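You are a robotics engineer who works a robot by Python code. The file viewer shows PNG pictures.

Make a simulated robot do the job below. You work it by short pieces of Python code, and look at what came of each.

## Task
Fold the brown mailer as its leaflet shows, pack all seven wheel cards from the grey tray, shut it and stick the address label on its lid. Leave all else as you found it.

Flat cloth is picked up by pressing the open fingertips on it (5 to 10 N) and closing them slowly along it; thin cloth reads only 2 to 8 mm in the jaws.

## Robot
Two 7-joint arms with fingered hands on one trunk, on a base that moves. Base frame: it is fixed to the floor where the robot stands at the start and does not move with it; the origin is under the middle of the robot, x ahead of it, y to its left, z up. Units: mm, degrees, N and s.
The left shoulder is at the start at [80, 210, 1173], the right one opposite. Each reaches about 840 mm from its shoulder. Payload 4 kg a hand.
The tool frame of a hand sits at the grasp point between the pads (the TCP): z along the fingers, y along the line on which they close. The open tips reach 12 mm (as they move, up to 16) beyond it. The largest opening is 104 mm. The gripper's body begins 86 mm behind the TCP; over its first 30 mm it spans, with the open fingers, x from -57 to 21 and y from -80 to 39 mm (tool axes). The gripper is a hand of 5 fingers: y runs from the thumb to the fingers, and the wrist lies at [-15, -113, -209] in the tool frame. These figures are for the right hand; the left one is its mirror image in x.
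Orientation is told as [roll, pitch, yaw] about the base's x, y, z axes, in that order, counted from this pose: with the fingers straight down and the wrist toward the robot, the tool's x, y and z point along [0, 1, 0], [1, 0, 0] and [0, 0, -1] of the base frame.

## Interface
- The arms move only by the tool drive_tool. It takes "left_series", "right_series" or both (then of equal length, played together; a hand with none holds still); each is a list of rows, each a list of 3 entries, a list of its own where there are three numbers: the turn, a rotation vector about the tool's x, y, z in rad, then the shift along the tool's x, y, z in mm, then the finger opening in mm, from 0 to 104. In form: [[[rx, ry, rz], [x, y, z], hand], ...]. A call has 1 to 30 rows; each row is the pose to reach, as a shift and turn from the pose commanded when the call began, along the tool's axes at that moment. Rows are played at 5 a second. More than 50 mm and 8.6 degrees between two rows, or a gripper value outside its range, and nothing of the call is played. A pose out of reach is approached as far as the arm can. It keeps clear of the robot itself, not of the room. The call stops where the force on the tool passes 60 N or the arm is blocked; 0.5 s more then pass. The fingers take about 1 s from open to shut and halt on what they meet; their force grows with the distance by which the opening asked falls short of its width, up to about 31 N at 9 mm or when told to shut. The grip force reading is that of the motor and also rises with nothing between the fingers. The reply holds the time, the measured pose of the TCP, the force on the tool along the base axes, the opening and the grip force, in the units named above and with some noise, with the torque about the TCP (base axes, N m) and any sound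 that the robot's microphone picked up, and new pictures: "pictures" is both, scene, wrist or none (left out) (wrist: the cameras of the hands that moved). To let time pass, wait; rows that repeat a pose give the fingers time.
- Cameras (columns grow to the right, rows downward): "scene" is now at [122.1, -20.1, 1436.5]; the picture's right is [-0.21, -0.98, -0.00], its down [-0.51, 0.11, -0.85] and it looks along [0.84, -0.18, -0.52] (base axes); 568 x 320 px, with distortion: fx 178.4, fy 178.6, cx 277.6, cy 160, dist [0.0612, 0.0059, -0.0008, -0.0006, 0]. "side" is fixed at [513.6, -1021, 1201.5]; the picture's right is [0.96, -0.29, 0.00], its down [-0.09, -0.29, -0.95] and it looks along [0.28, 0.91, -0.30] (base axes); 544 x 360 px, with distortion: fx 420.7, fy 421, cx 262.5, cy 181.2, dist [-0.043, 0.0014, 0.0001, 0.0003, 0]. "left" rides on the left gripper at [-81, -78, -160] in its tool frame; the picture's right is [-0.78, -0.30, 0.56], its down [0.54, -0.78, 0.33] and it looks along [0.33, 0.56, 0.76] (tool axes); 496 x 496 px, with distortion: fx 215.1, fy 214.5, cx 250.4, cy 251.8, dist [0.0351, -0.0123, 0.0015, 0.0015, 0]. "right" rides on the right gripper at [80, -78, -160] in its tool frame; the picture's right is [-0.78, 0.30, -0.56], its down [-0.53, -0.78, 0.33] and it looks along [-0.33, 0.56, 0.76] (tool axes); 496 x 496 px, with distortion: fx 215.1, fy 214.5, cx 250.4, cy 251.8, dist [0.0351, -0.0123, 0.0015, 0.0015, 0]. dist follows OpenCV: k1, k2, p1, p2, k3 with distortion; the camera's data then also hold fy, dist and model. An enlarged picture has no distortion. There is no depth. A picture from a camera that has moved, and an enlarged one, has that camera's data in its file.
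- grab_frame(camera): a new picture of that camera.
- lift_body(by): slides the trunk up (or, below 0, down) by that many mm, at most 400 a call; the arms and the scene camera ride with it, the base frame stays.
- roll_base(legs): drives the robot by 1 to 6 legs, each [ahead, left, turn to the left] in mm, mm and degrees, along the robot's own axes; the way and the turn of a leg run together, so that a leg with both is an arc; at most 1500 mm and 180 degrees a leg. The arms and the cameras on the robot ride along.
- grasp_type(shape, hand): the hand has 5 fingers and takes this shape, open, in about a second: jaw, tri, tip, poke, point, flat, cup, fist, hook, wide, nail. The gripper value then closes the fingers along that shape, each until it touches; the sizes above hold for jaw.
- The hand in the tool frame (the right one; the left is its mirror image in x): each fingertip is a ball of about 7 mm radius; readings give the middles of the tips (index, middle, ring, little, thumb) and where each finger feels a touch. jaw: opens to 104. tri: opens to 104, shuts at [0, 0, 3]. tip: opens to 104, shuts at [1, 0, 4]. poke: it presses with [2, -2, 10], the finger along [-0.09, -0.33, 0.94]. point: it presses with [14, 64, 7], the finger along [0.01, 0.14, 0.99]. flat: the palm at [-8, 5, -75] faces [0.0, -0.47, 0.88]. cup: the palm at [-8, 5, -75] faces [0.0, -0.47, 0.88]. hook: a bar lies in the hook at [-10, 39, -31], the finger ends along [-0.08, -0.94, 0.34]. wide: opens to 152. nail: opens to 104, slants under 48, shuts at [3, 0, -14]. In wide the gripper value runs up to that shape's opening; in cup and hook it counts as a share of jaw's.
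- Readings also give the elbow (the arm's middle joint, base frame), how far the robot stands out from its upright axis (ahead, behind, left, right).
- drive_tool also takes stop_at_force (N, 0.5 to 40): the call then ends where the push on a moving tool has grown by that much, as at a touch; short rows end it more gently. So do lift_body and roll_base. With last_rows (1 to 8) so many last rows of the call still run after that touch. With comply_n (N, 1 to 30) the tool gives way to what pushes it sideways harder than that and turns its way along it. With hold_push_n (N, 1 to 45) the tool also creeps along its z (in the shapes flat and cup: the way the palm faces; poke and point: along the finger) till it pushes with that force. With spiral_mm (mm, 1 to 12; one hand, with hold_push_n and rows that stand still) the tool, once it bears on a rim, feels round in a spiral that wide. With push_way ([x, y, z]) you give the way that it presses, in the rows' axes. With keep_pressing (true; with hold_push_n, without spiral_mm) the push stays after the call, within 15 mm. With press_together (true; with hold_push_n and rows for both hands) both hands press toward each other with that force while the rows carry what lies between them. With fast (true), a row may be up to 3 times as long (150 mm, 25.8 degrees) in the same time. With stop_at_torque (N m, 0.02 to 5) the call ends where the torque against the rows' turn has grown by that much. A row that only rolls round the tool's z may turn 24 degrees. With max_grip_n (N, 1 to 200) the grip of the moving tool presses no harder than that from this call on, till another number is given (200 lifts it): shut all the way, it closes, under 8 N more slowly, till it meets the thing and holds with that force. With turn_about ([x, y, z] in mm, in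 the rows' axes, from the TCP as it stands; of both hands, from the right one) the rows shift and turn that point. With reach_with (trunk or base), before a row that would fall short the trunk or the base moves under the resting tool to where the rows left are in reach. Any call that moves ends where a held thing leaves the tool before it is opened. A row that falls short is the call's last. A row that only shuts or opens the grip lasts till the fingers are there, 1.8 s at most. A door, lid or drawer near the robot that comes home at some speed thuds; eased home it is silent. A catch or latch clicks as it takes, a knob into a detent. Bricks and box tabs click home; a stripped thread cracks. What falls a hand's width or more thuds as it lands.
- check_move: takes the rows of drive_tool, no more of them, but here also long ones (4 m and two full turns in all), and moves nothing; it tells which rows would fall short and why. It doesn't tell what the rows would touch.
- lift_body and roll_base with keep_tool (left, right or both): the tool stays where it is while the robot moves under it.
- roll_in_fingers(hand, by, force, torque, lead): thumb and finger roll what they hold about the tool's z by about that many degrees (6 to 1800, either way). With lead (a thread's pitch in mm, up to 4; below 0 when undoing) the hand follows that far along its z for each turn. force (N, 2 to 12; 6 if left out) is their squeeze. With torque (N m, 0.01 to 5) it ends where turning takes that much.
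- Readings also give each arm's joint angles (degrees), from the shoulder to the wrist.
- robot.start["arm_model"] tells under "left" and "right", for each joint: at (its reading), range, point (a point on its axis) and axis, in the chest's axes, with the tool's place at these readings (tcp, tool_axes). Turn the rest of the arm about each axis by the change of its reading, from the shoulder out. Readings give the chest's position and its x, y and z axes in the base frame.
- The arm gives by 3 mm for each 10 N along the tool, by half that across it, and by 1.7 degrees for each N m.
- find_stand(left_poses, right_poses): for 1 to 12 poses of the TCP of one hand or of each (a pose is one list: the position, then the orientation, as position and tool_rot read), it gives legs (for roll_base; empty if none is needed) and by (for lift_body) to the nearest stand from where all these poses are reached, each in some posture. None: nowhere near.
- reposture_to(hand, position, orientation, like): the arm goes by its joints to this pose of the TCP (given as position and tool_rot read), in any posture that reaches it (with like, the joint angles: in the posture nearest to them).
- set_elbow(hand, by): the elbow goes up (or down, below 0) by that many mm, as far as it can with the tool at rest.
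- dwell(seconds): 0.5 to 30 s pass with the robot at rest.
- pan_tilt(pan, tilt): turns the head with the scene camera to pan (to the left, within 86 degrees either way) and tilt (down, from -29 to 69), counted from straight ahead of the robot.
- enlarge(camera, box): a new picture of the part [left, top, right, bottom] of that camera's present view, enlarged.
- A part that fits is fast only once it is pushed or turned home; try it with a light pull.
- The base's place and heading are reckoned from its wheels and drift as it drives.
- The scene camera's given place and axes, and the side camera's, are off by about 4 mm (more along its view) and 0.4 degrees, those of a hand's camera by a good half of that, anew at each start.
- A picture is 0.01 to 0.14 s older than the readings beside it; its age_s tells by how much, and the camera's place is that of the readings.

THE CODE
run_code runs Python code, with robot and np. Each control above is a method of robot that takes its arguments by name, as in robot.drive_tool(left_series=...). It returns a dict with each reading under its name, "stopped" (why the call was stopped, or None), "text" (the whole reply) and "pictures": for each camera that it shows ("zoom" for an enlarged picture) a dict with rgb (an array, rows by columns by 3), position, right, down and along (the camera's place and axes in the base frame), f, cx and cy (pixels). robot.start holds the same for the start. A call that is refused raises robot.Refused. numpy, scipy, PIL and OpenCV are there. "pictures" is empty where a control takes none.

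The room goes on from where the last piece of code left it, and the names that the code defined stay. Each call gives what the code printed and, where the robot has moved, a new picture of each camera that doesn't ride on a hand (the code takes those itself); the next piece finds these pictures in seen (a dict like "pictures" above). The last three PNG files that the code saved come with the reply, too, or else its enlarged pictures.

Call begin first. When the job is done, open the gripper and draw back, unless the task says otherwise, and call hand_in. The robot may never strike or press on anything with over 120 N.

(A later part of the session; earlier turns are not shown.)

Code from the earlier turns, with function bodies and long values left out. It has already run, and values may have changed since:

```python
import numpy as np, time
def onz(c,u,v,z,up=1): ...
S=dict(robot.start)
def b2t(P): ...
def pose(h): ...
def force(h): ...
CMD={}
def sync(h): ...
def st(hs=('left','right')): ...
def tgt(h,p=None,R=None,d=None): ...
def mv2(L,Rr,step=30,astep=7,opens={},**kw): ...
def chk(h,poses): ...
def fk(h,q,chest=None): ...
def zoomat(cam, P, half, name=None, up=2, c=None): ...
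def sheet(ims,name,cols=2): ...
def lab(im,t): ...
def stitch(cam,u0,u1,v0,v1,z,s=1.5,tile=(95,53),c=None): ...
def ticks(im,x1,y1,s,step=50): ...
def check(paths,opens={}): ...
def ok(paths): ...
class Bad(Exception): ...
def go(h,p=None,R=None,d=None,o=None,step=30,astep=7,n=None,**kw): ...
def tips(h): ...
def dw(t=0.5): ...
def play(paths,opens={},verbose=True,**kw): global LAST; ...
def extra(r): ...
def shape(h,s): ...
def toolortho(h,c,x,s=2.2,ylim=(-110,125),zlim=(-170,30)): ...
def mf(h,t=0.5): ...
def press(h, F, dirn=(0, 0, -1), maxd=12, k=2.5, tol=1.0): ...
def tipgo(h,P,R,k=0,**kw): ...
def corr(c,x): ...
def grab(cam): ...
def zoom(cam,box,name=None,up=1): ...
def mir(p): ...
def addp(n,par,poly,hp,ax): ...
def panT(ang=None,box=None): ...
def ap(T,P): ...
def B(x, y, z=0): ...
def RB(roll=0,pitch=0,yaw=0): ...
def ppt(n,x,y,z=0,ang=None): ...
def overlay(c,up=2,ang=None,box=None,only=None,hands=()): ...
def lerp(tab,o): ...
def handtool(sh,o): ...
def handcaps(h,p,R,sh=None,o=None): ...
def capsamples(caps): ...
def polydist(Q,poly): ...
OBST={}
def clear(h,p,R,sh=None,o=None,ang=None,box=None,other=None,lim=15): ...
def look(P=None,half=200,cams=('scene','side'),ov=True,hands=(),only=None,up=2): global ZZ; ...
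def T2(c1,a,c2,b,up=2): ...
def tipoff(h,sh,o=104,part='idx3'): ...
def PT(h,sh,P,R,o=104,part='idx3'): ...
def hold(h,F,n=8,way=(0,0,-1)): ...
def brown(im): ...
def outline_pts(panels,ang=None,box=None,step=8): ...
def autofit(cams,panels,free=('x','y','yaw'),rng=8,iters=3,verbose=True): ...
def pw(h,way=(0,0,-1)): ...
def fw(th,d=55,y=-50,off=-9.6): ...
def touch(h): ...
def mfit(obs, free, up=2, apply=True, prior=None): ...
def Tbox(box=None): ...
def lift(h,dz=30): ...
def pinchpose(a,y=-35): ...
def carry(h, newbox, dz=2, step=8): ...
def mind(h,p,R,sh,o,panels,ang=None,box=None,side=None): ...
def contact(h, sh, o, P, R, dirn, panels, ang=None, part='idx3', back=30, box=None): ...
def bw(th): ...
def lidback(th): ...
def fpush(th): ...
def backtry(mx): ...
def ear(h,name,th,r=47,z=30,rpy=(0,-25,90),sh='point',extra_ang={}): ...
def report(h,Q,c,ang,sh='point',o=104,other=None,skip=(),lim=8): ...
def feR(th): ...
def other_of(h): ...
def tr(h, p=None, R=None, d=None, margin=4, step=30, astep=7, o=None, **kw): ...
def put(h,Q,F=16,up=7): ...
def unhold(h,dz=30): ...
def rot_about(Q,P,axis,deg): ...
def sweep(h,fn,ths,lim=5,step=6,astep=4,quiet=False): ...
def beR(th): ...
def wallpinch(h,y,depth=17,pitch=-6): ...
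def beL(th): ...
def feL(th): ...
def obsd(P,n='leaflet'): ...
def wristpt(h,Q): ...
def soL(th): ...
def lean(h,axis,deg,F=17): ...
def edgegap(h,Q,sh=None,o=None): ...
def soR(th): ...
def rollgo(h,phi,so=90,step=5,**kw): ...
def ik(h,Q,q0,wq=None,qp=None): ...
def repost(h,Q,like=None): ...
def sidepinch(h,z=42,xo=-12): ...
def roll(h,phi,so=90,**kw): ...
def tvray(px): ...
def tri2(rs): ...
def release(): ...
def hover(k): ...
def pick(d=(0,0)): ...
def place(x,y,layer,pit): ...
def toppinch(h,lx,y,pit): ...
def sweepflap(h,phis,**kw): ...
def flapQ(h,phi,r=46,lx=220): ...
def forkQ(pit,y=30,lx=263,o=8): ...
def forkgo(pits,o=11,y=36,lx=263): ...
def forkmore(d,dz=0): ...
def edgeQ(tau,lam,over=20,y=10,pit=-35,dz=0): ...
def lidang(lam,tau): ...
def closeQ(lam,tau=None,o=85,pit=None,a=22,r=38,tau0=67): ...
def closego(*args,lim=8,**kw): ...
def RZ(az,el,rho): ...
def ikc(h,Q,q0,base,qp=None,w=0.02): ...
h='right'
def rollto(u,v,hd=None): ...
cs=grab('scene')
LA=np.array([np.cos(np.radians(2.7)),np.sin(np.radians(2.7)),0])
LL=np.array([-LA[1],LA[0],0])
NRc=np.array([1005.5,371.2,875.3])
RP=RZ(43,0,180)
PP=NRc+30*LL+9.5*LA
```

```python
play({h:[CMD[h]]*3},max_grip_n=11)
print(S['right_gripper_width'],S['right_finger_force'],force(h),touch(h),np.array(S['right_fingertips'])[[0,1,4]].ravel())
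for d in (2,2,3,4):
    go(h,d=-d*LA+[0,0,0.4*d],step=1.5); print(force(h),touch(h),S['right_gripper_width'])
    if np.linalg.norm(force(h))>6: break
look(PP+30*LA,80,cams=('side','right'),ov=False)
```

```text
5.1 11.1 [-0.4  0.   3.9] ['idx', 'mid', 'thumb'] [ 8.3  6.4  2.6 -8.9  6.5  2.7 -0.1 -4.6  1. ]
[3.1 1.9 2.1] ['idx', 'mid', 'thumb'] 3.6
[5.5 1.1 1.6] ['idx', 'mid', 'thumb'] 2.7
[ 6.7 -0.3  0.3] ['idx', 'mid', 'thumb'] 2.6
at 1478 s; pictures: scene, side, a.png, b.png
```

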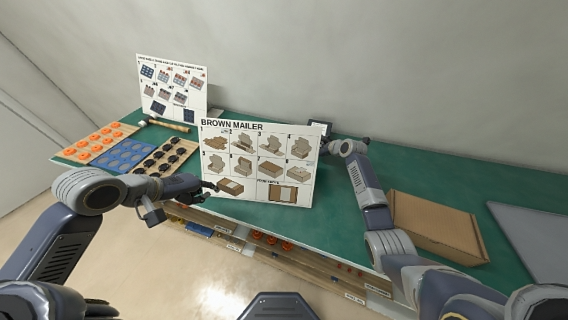

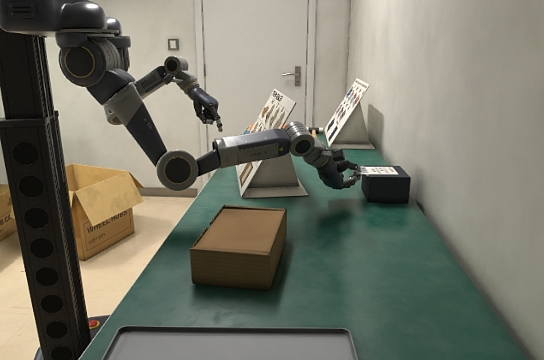

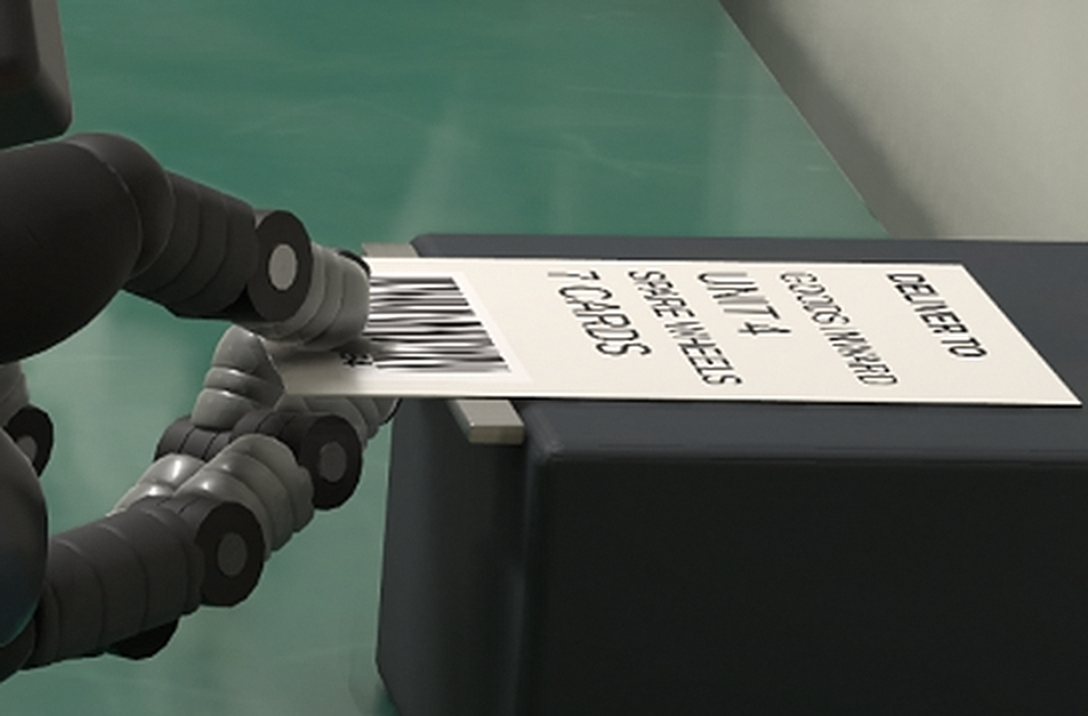

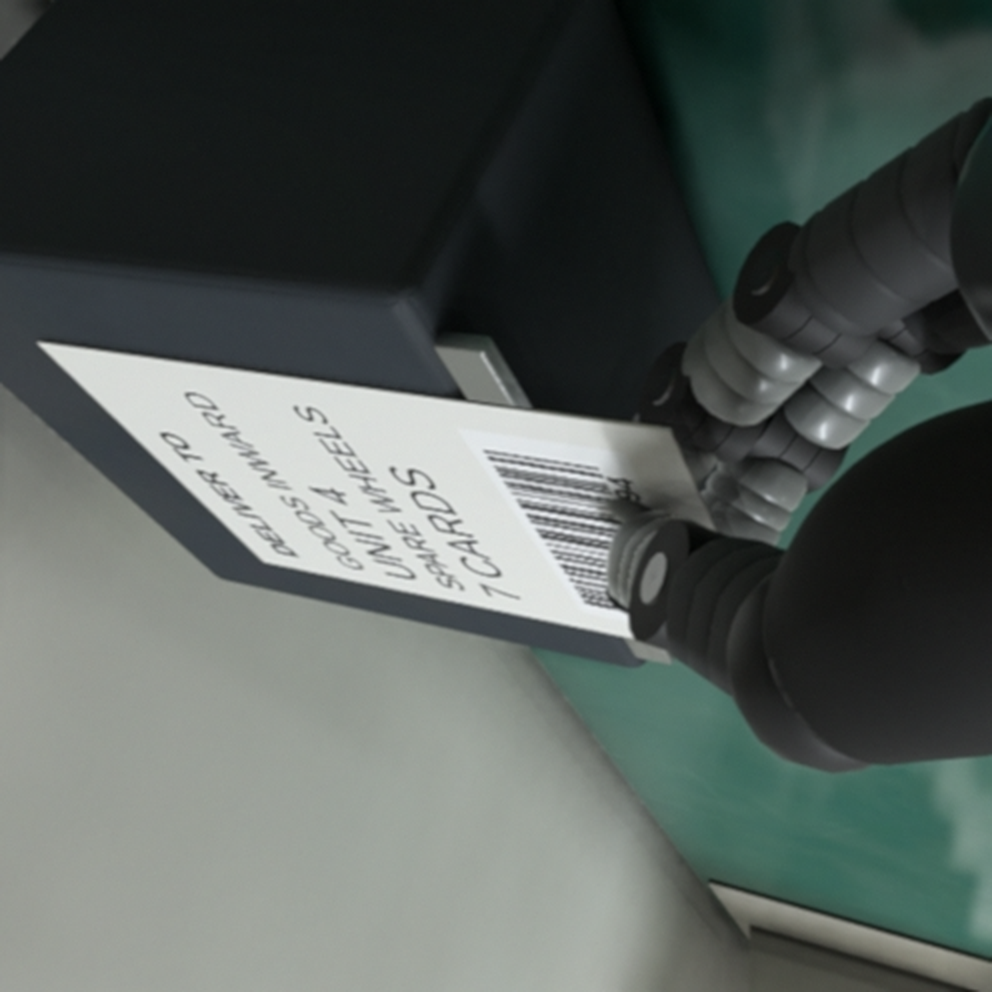

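```python
go(h,d=4*LA+[0,0,-1.5],step=1.5); print(force(h))
play({h:[CMD[h]]*4},{h:[6,10,14,14]}); print(force(h),touch(h))
go(h,p=PP-1.5*LA+[0,0,0.8],step=1.5); print(force(h),touch(h),pose(h)[0]-PP)
play({h:[CMD[h]]*8},{h:[11,8,5,2,0,0,0,0]},max_grip_n=12)
print(S['right_gripper_width'],S['right_finger_force'],force(h),touch(h),np.array(S['right_fingertips'])[[0,1,4]].ravel())
for d in (2,2,2,3,3):
    go(h,d=[0,0,d],step=1.5); print(d,force(h),touch(h),S['right_gripper_width'])
    if np.linalg.norm(force(h))>6: break
look(PP+30*LA,80,cams=('side','right'),ov=False)
```

```text
[ 3.3 -0.2  1.4]
[-0.4  0.8 -0.9] []
[0.4 0.1 0.2] [] [-1.7  0.3  0.3]
2.3 11.6 [-0.4  0.9  1.8] ['idx', 'mid', 'thumb'] [ 8.1  5.9  2.7 -8.6  5.6  2.8  0.7 -4.6  1.8]
2 [-2.8  0.2 -0.8] ['idx', 'mid', 'thumb'] 2.3
2 [-0.6  1.3 -2. ] ['idx', 'mid', 'thumb'] 2.3
2 [-1.7  0.2 -3.7] ['idx', 'mid', 'thumb'] 2.1
3 [-4.2  0.5 -6.6] ['idx', 'mid', 'thumb'] 2.2
at 1487 s; pictures: scene, side, a.png, b.png
```

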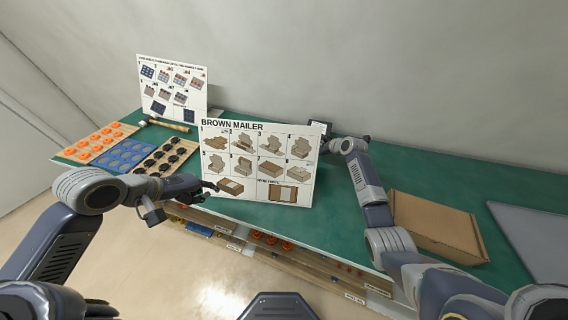

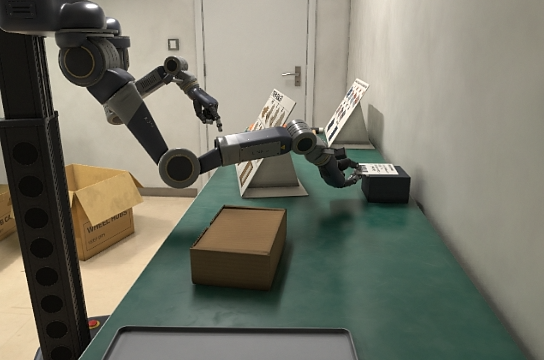

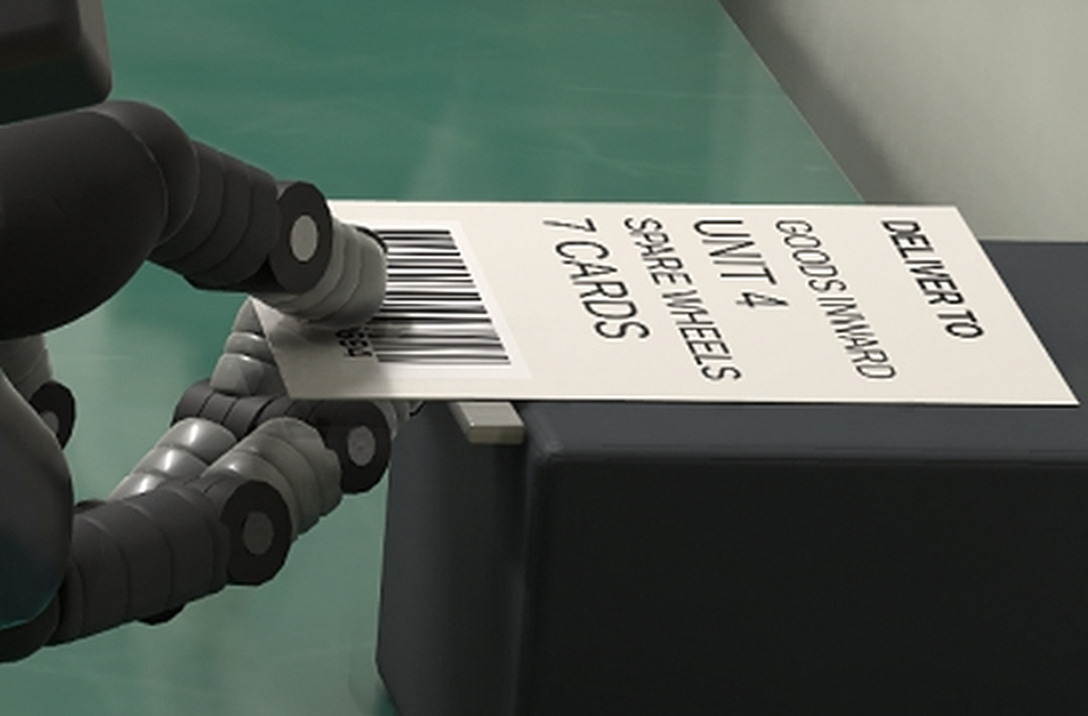

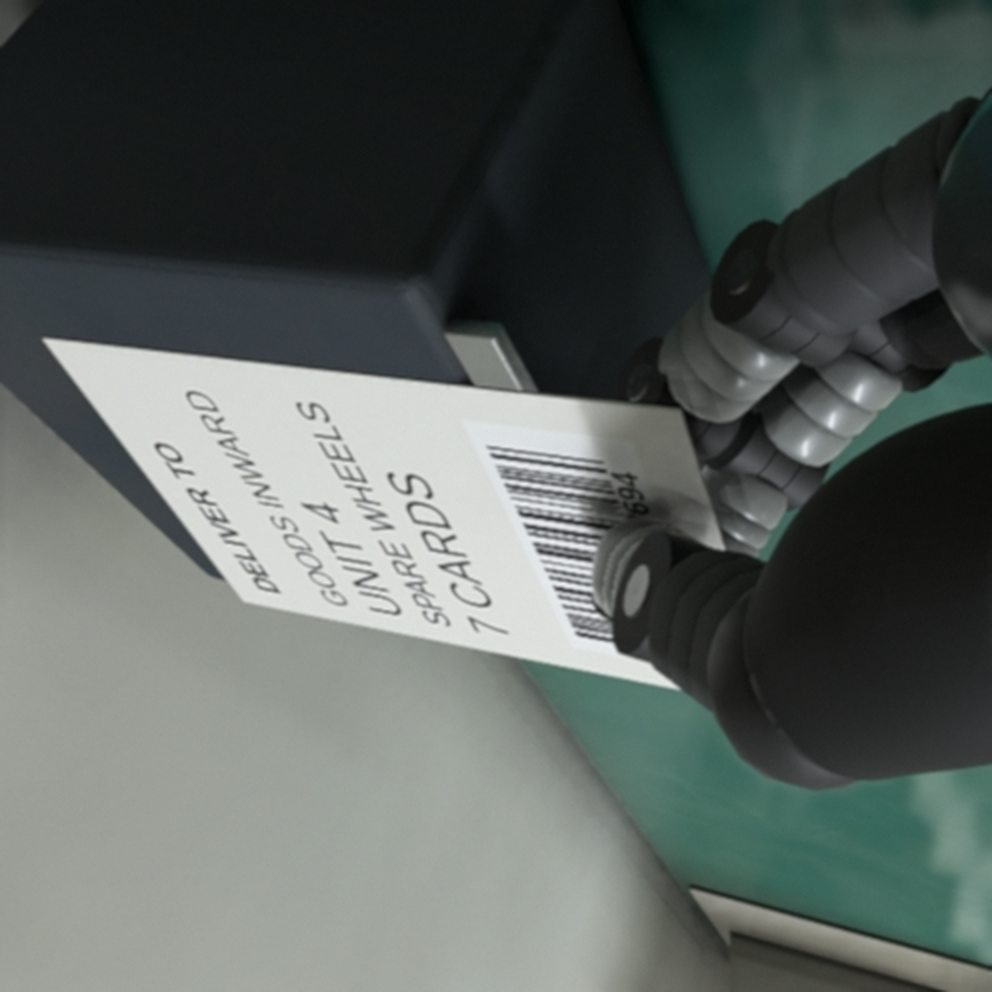

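```python
for d in (2,2):
    go(h,d=-d*LA,step=1); print(d,mf(h),touch(h),S['right_gripper_width'])
look(PP+30*LA,80,cams=('side','right'),ov=False)
```

```text
2 [-0.9 -0.4 -6.3] ['idx', 'mid', 'thumb'] 2.5
2 [ 2.1 -0.6 -6.2] ['idx', 'mid', 'thumb'] 2.1
at 1489 s; pictures: scene, side, a.png, b.png
```

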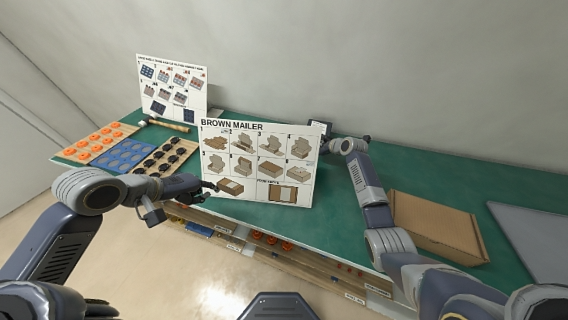

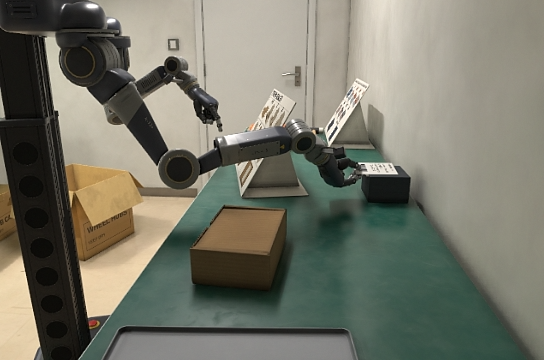

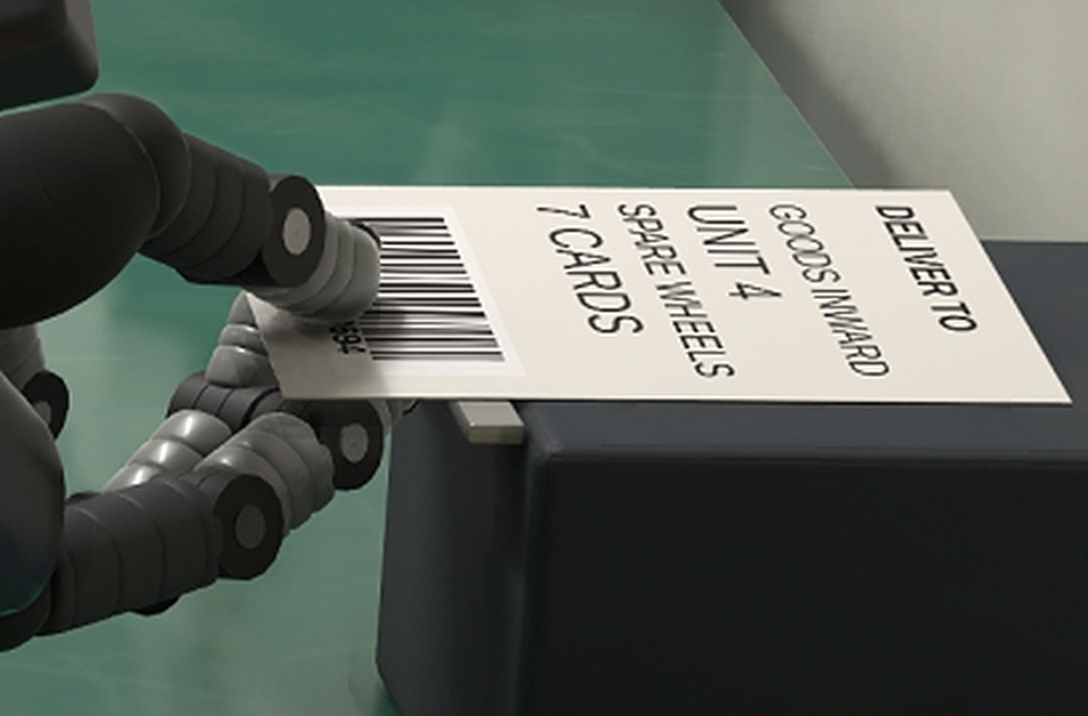

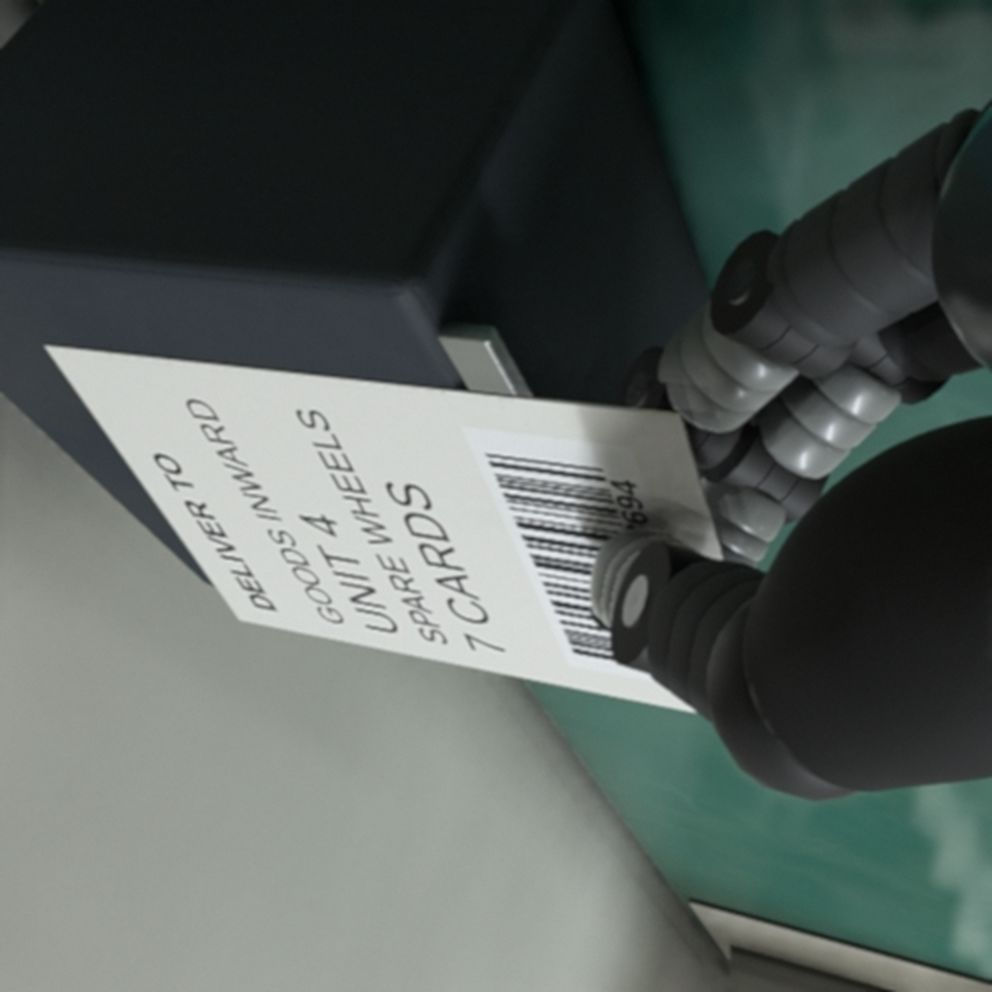

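```python
play({h:[CMD[h]]*4},max_grip_n=22)
print(S['right_gripper_width'],S['right_finger_force'],mf(h),touch(h),np.array(S['right_fingertips'])[[0,1,4]].ravel())
for d in (3,3,4):
    go(h,d=-d*LA,step=1.5); f=mf(h); print(d,f,touch(h),S['right_gripper_width'])
    if np.linalg.norm(f)>12: break
look(PP+30*LA,80,cams=('side','right'),ov=False)
```

```text
2.2 22.2 [-0.3 -0.4  0.3] ['idx', 'mid', 'thumb'] [ 6.5  5.9  2.4 -8.2  4.5  3.   1.3 -4.1  1.4]
3 [ 0.2 -0.2 -0. ] ['idx', 'mid', 'thumb'] 0.5
3 [-0.2 -0.2 -0.1] ['idx', 'mid', 'thumb'] 1.1
4 [-0.4 -0.2  0.5] ['idx', 'mid', 'thumb'] 2.3
at 1495 s; pictures: scene, side, a.png, b.png
```

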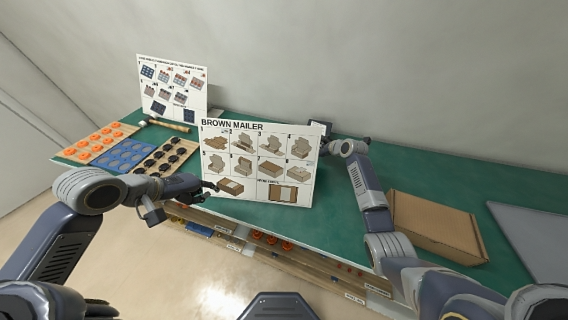

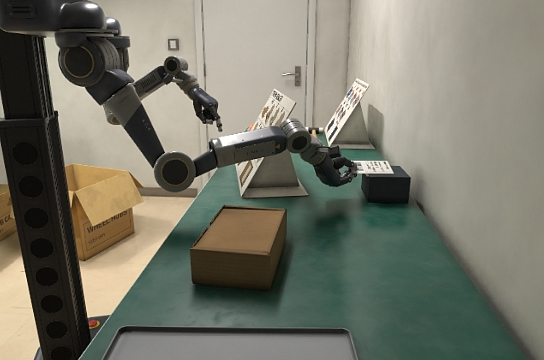

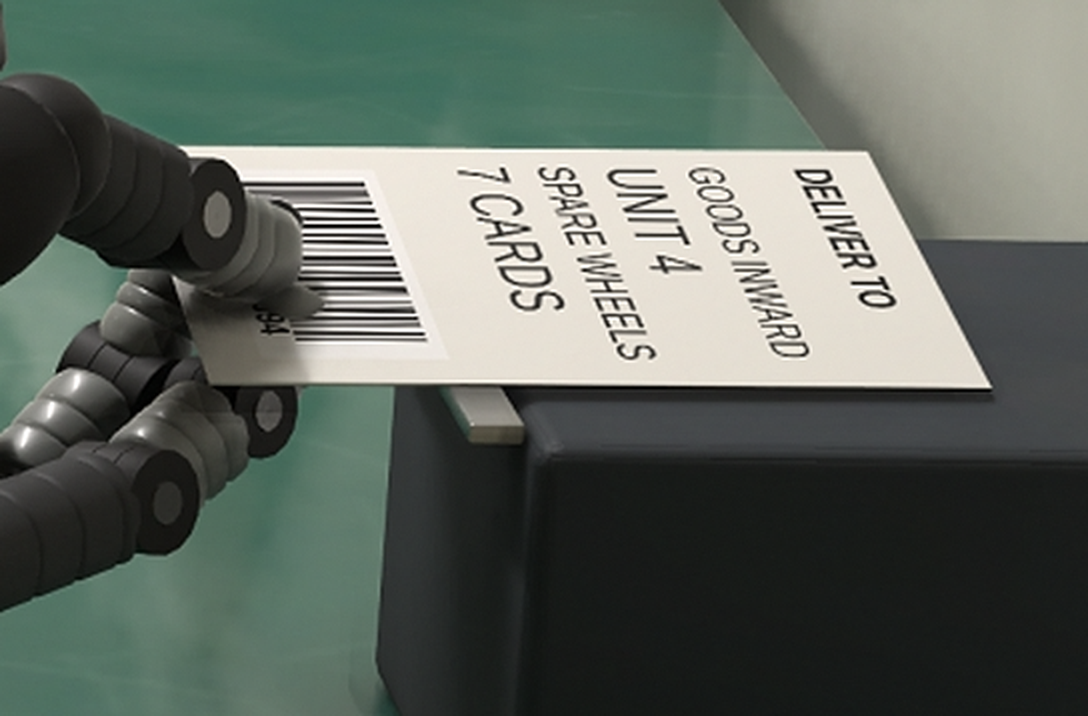

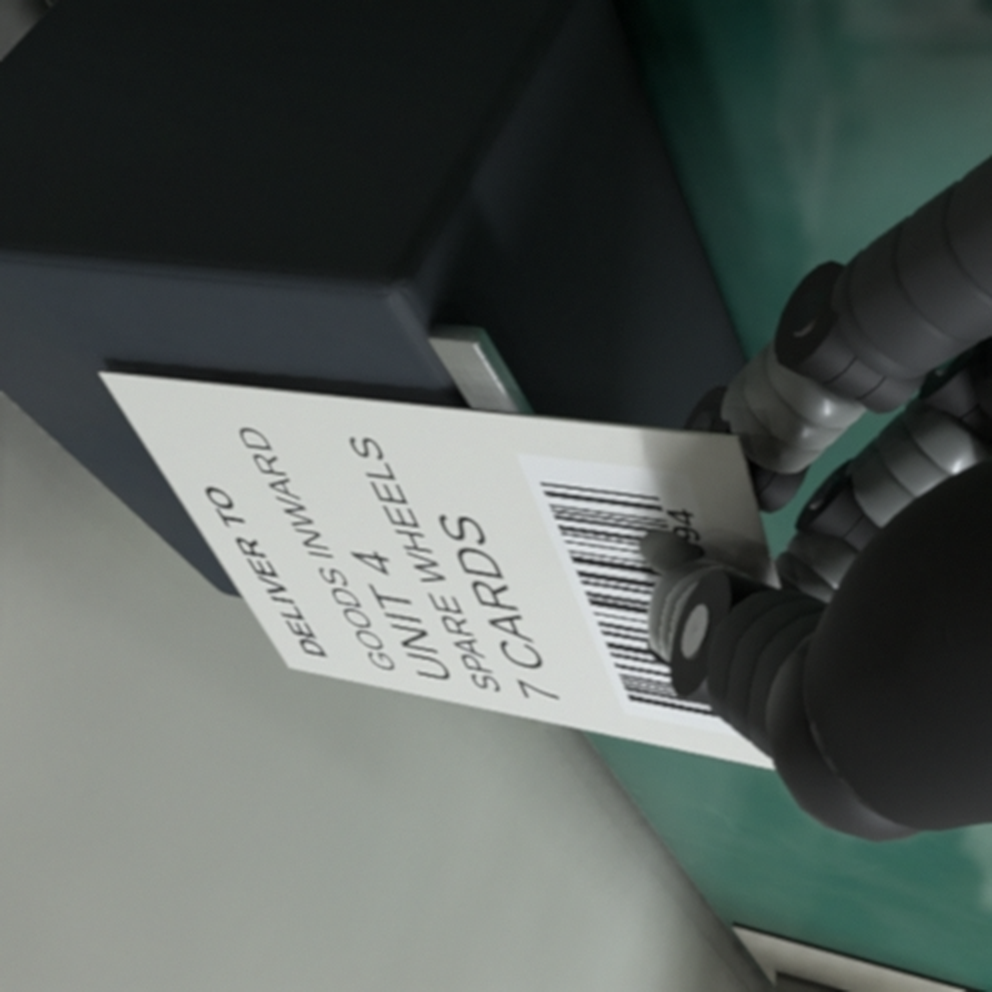

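```python
go(h,d=[0,0,30],step=5); print(force(h),touch(h),S['right_gripper_width'])
play({h:[CMD[h]]*3},max_grip_n=12)
print(S['right_gripper_width'],S['right_finger_force'],force(h),touch(h),np.array(S['right_fingertips'])[[0,1,4]].ravel())
go(h,d=[-10,-40,35],step=8); go(h,d=[-40,-100,25],step=12); print(force(h),touch(h),S['right_gripper_width'])
st([h])
look(pose(h)[0]+40*LA,90,cams=('side','scene','right'),ov=False)
```

```text
[ 1.2 -0.2  0.1] ['idx', 'mid', 'thumb'] 0.7
1.4 12.0 [-0.9  0.3 -0.7] ['idx', 'mid', 'thumb'] [  8.3   5.6   2.7 -10.    5.    3.    0.6  -5.8   1.8]
[-0.2  0.1  0. ] ['idx', 'mid', 'thumb'] 0.6
R p [948.2 260.2 974.4] rpy [  19.4   89.9 -117.4] F [-0.2  0.1  0. ] w 0.6 gf 11.8 tri q [ 36  34 -19  88  42 -76 147] elb [539.  99. 920.]
at 1502 s; pictures: scene, side, a.png, b.png, c.png
```

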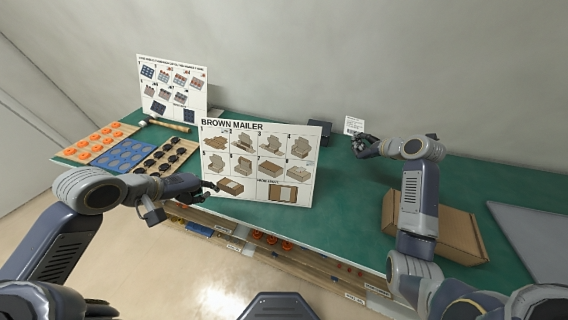

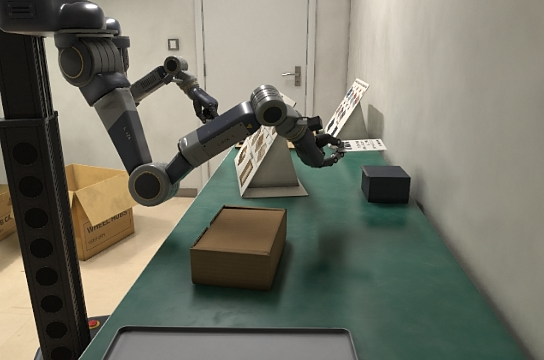

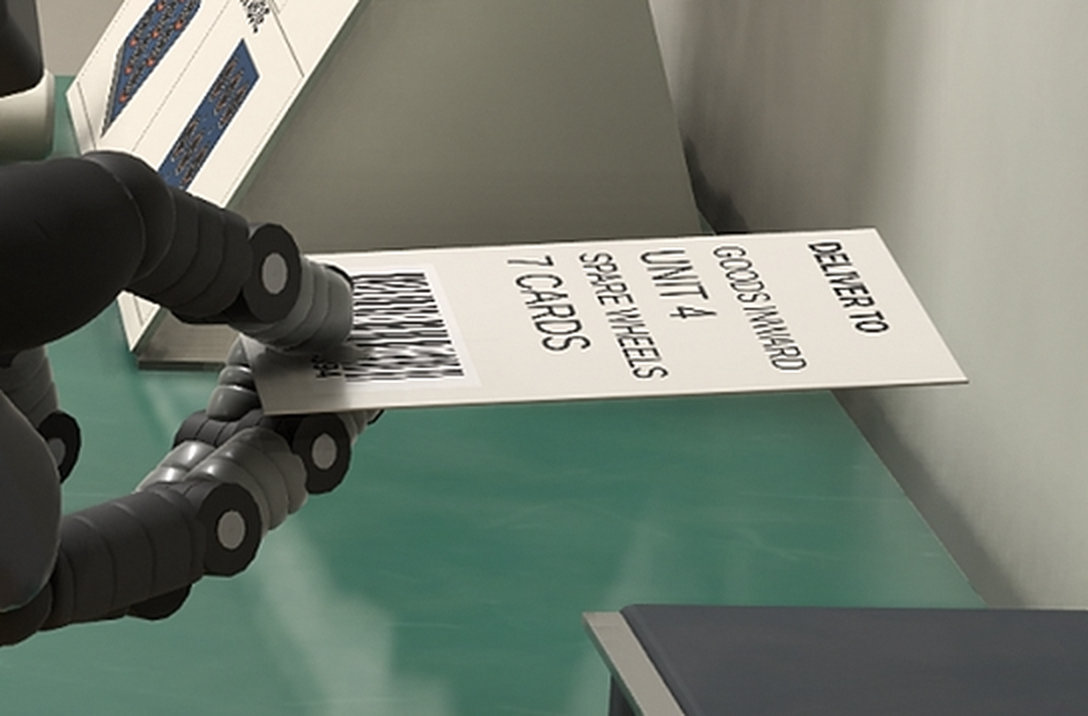

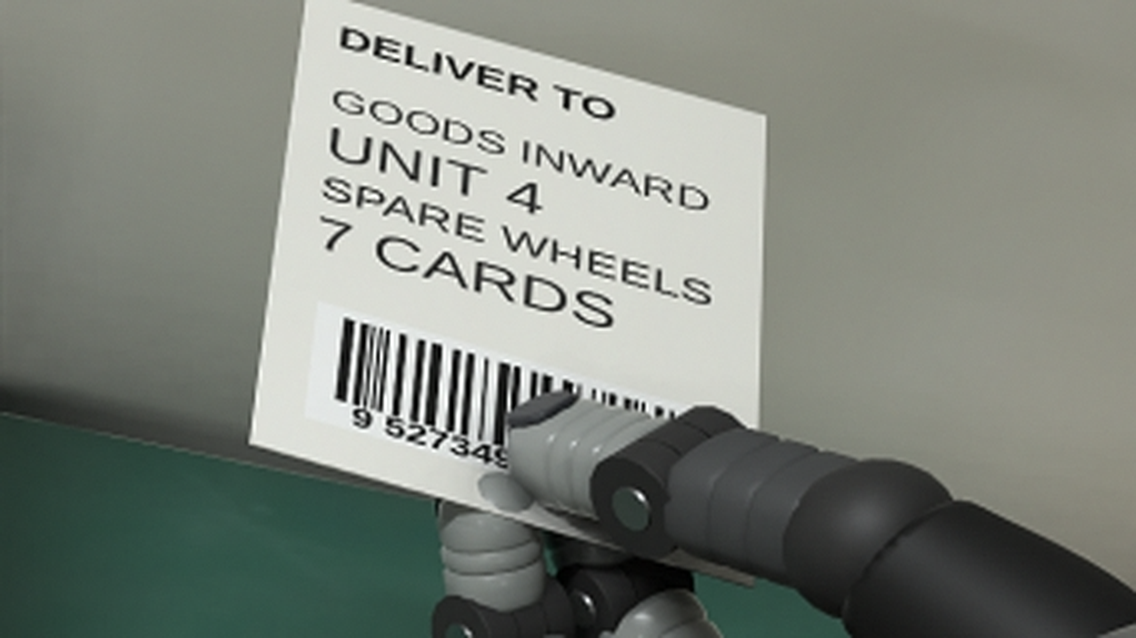

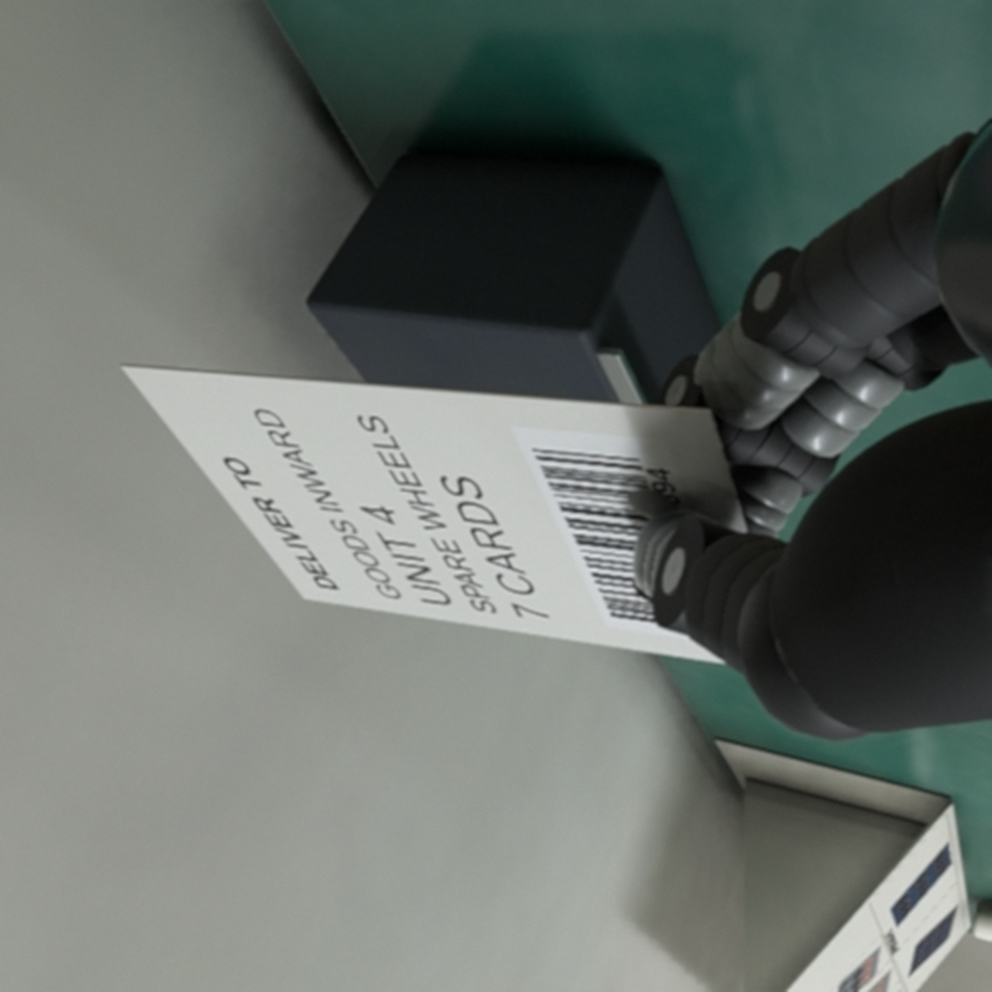

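```python
rollto(100,150,0)
print(touch(h),S['right_gripper_width'])
st()
look(B(0,0,60),170,cams=('scene','side'),ov=True,only=['lid','front','spL','spR'])
```

```text
None
base [ 98.  145.4   0. ] 0.8000000000000007
['idx', 'mid', 'thumb'] 0.6
L p [471.  396.3 938.4] rpy [  0.3  -0.2 -34.2] F [ 0.1 -0.1  0.5] w 95.9 gf 0.0 point q [ 89  52 -78 126  68 -83  -8] elb [160. 596. 990.]
R p [ 747.  -132.5  974.6] rpy [  20.2   89.8 -135.5] F [-0.3 -0.   0.1] w 0.6 gf 12.2 tri q [ 36  34 -19  88  42 -76 147] elb [ 304. -152.  920.]
at 1505 s; pictures: scene, side, a.png, b.png
```

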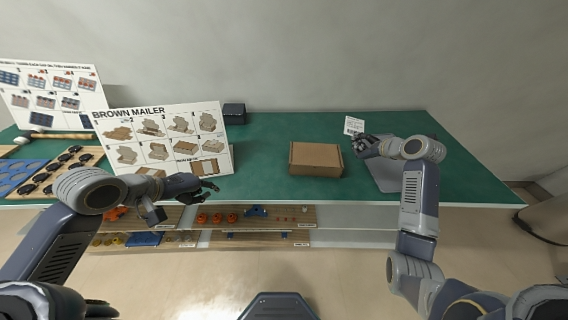

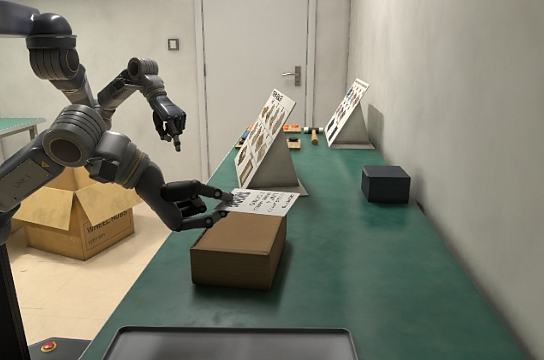

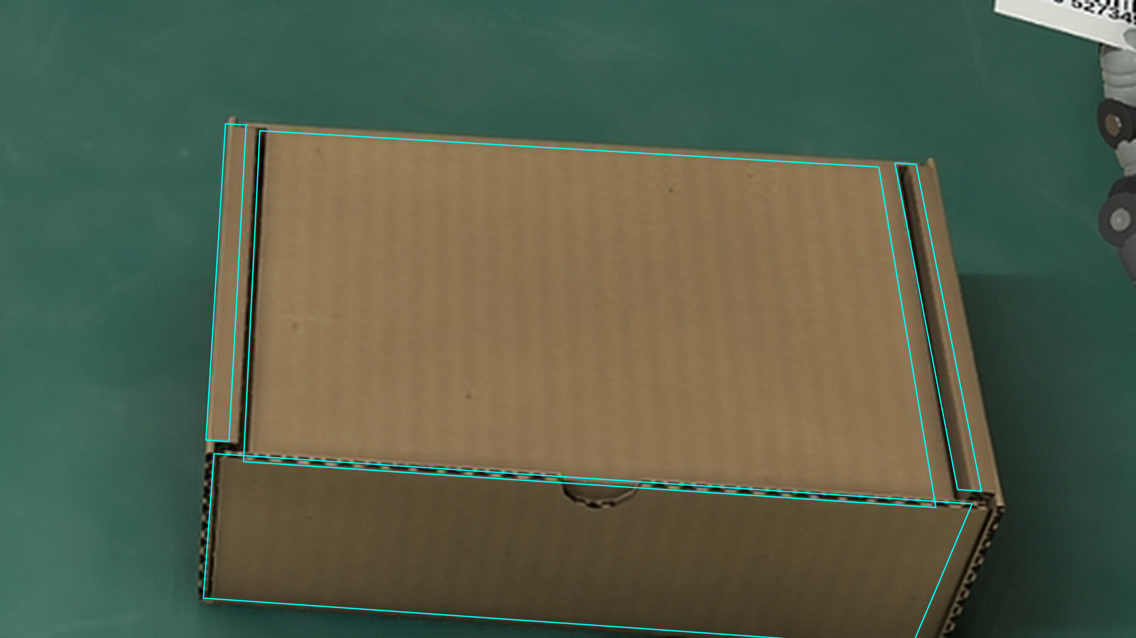

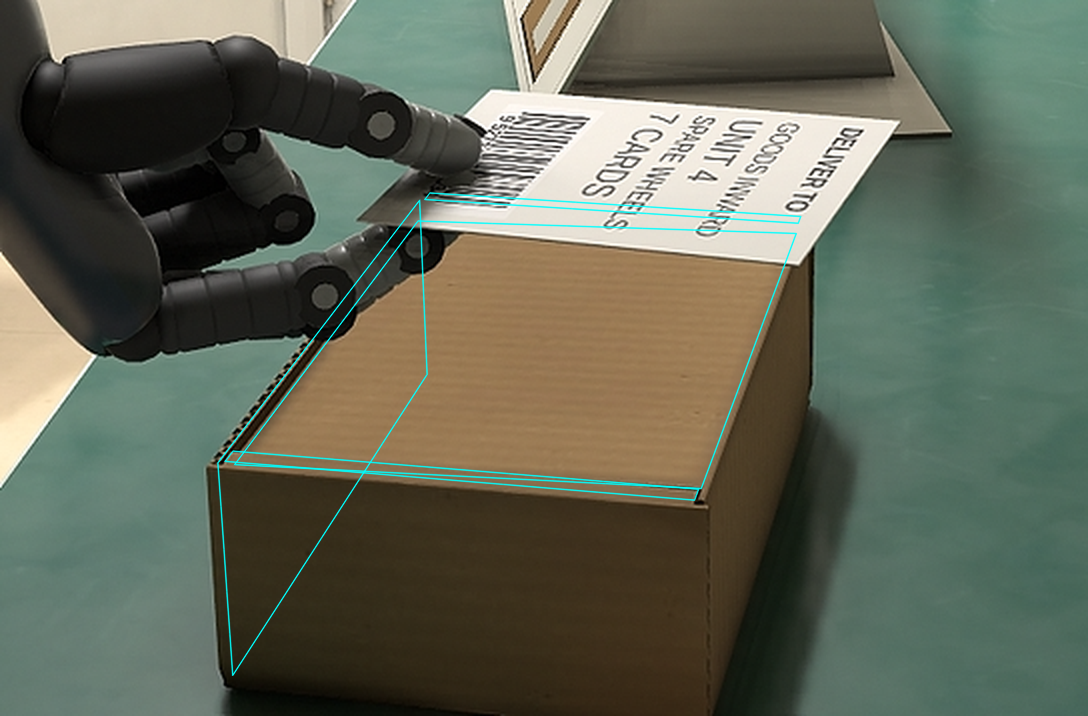

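```python
c=ZZ['scene']
obs=[(c,(222,454),'front',(-136.5,105,0)),(c,(986,505),'front',(-136.5,-105,0)),(c,(232,119),'soL',(70.5,177,0)),(c,(931,160),'soR',(70.5,-177,0)),
     (c,(209,455),'soL',(-70.5,177,0)),(c,(999,507),'soR',(-70.5,-177,0))]
mfit(obs,['x','y','yaw']); ex=Tbox()[:3,0]; by=Tbox()[:3,1]
for k in ('leaflet','stand','disp'): OBST[k]=(OBST[k][0]+[-1,11,0],)+OBST[k][1:]
p,R=pose(h); PL=p+R@np.array([28,0,38.])
look(PL,95,cams=('scene','side','right'),ov=False); QH=pose(h)
```

```text
fit {'x': 747.6, 'y': 4.3, 'yaw': -4.3} res [ 0.5  0.7 -0.8  1.1  1.3 -0.5 -1.6 -0.2  1.7 -0.4 -1.1  0.1]
at 1505 s; pictures: a.png, b.png, c.png
```

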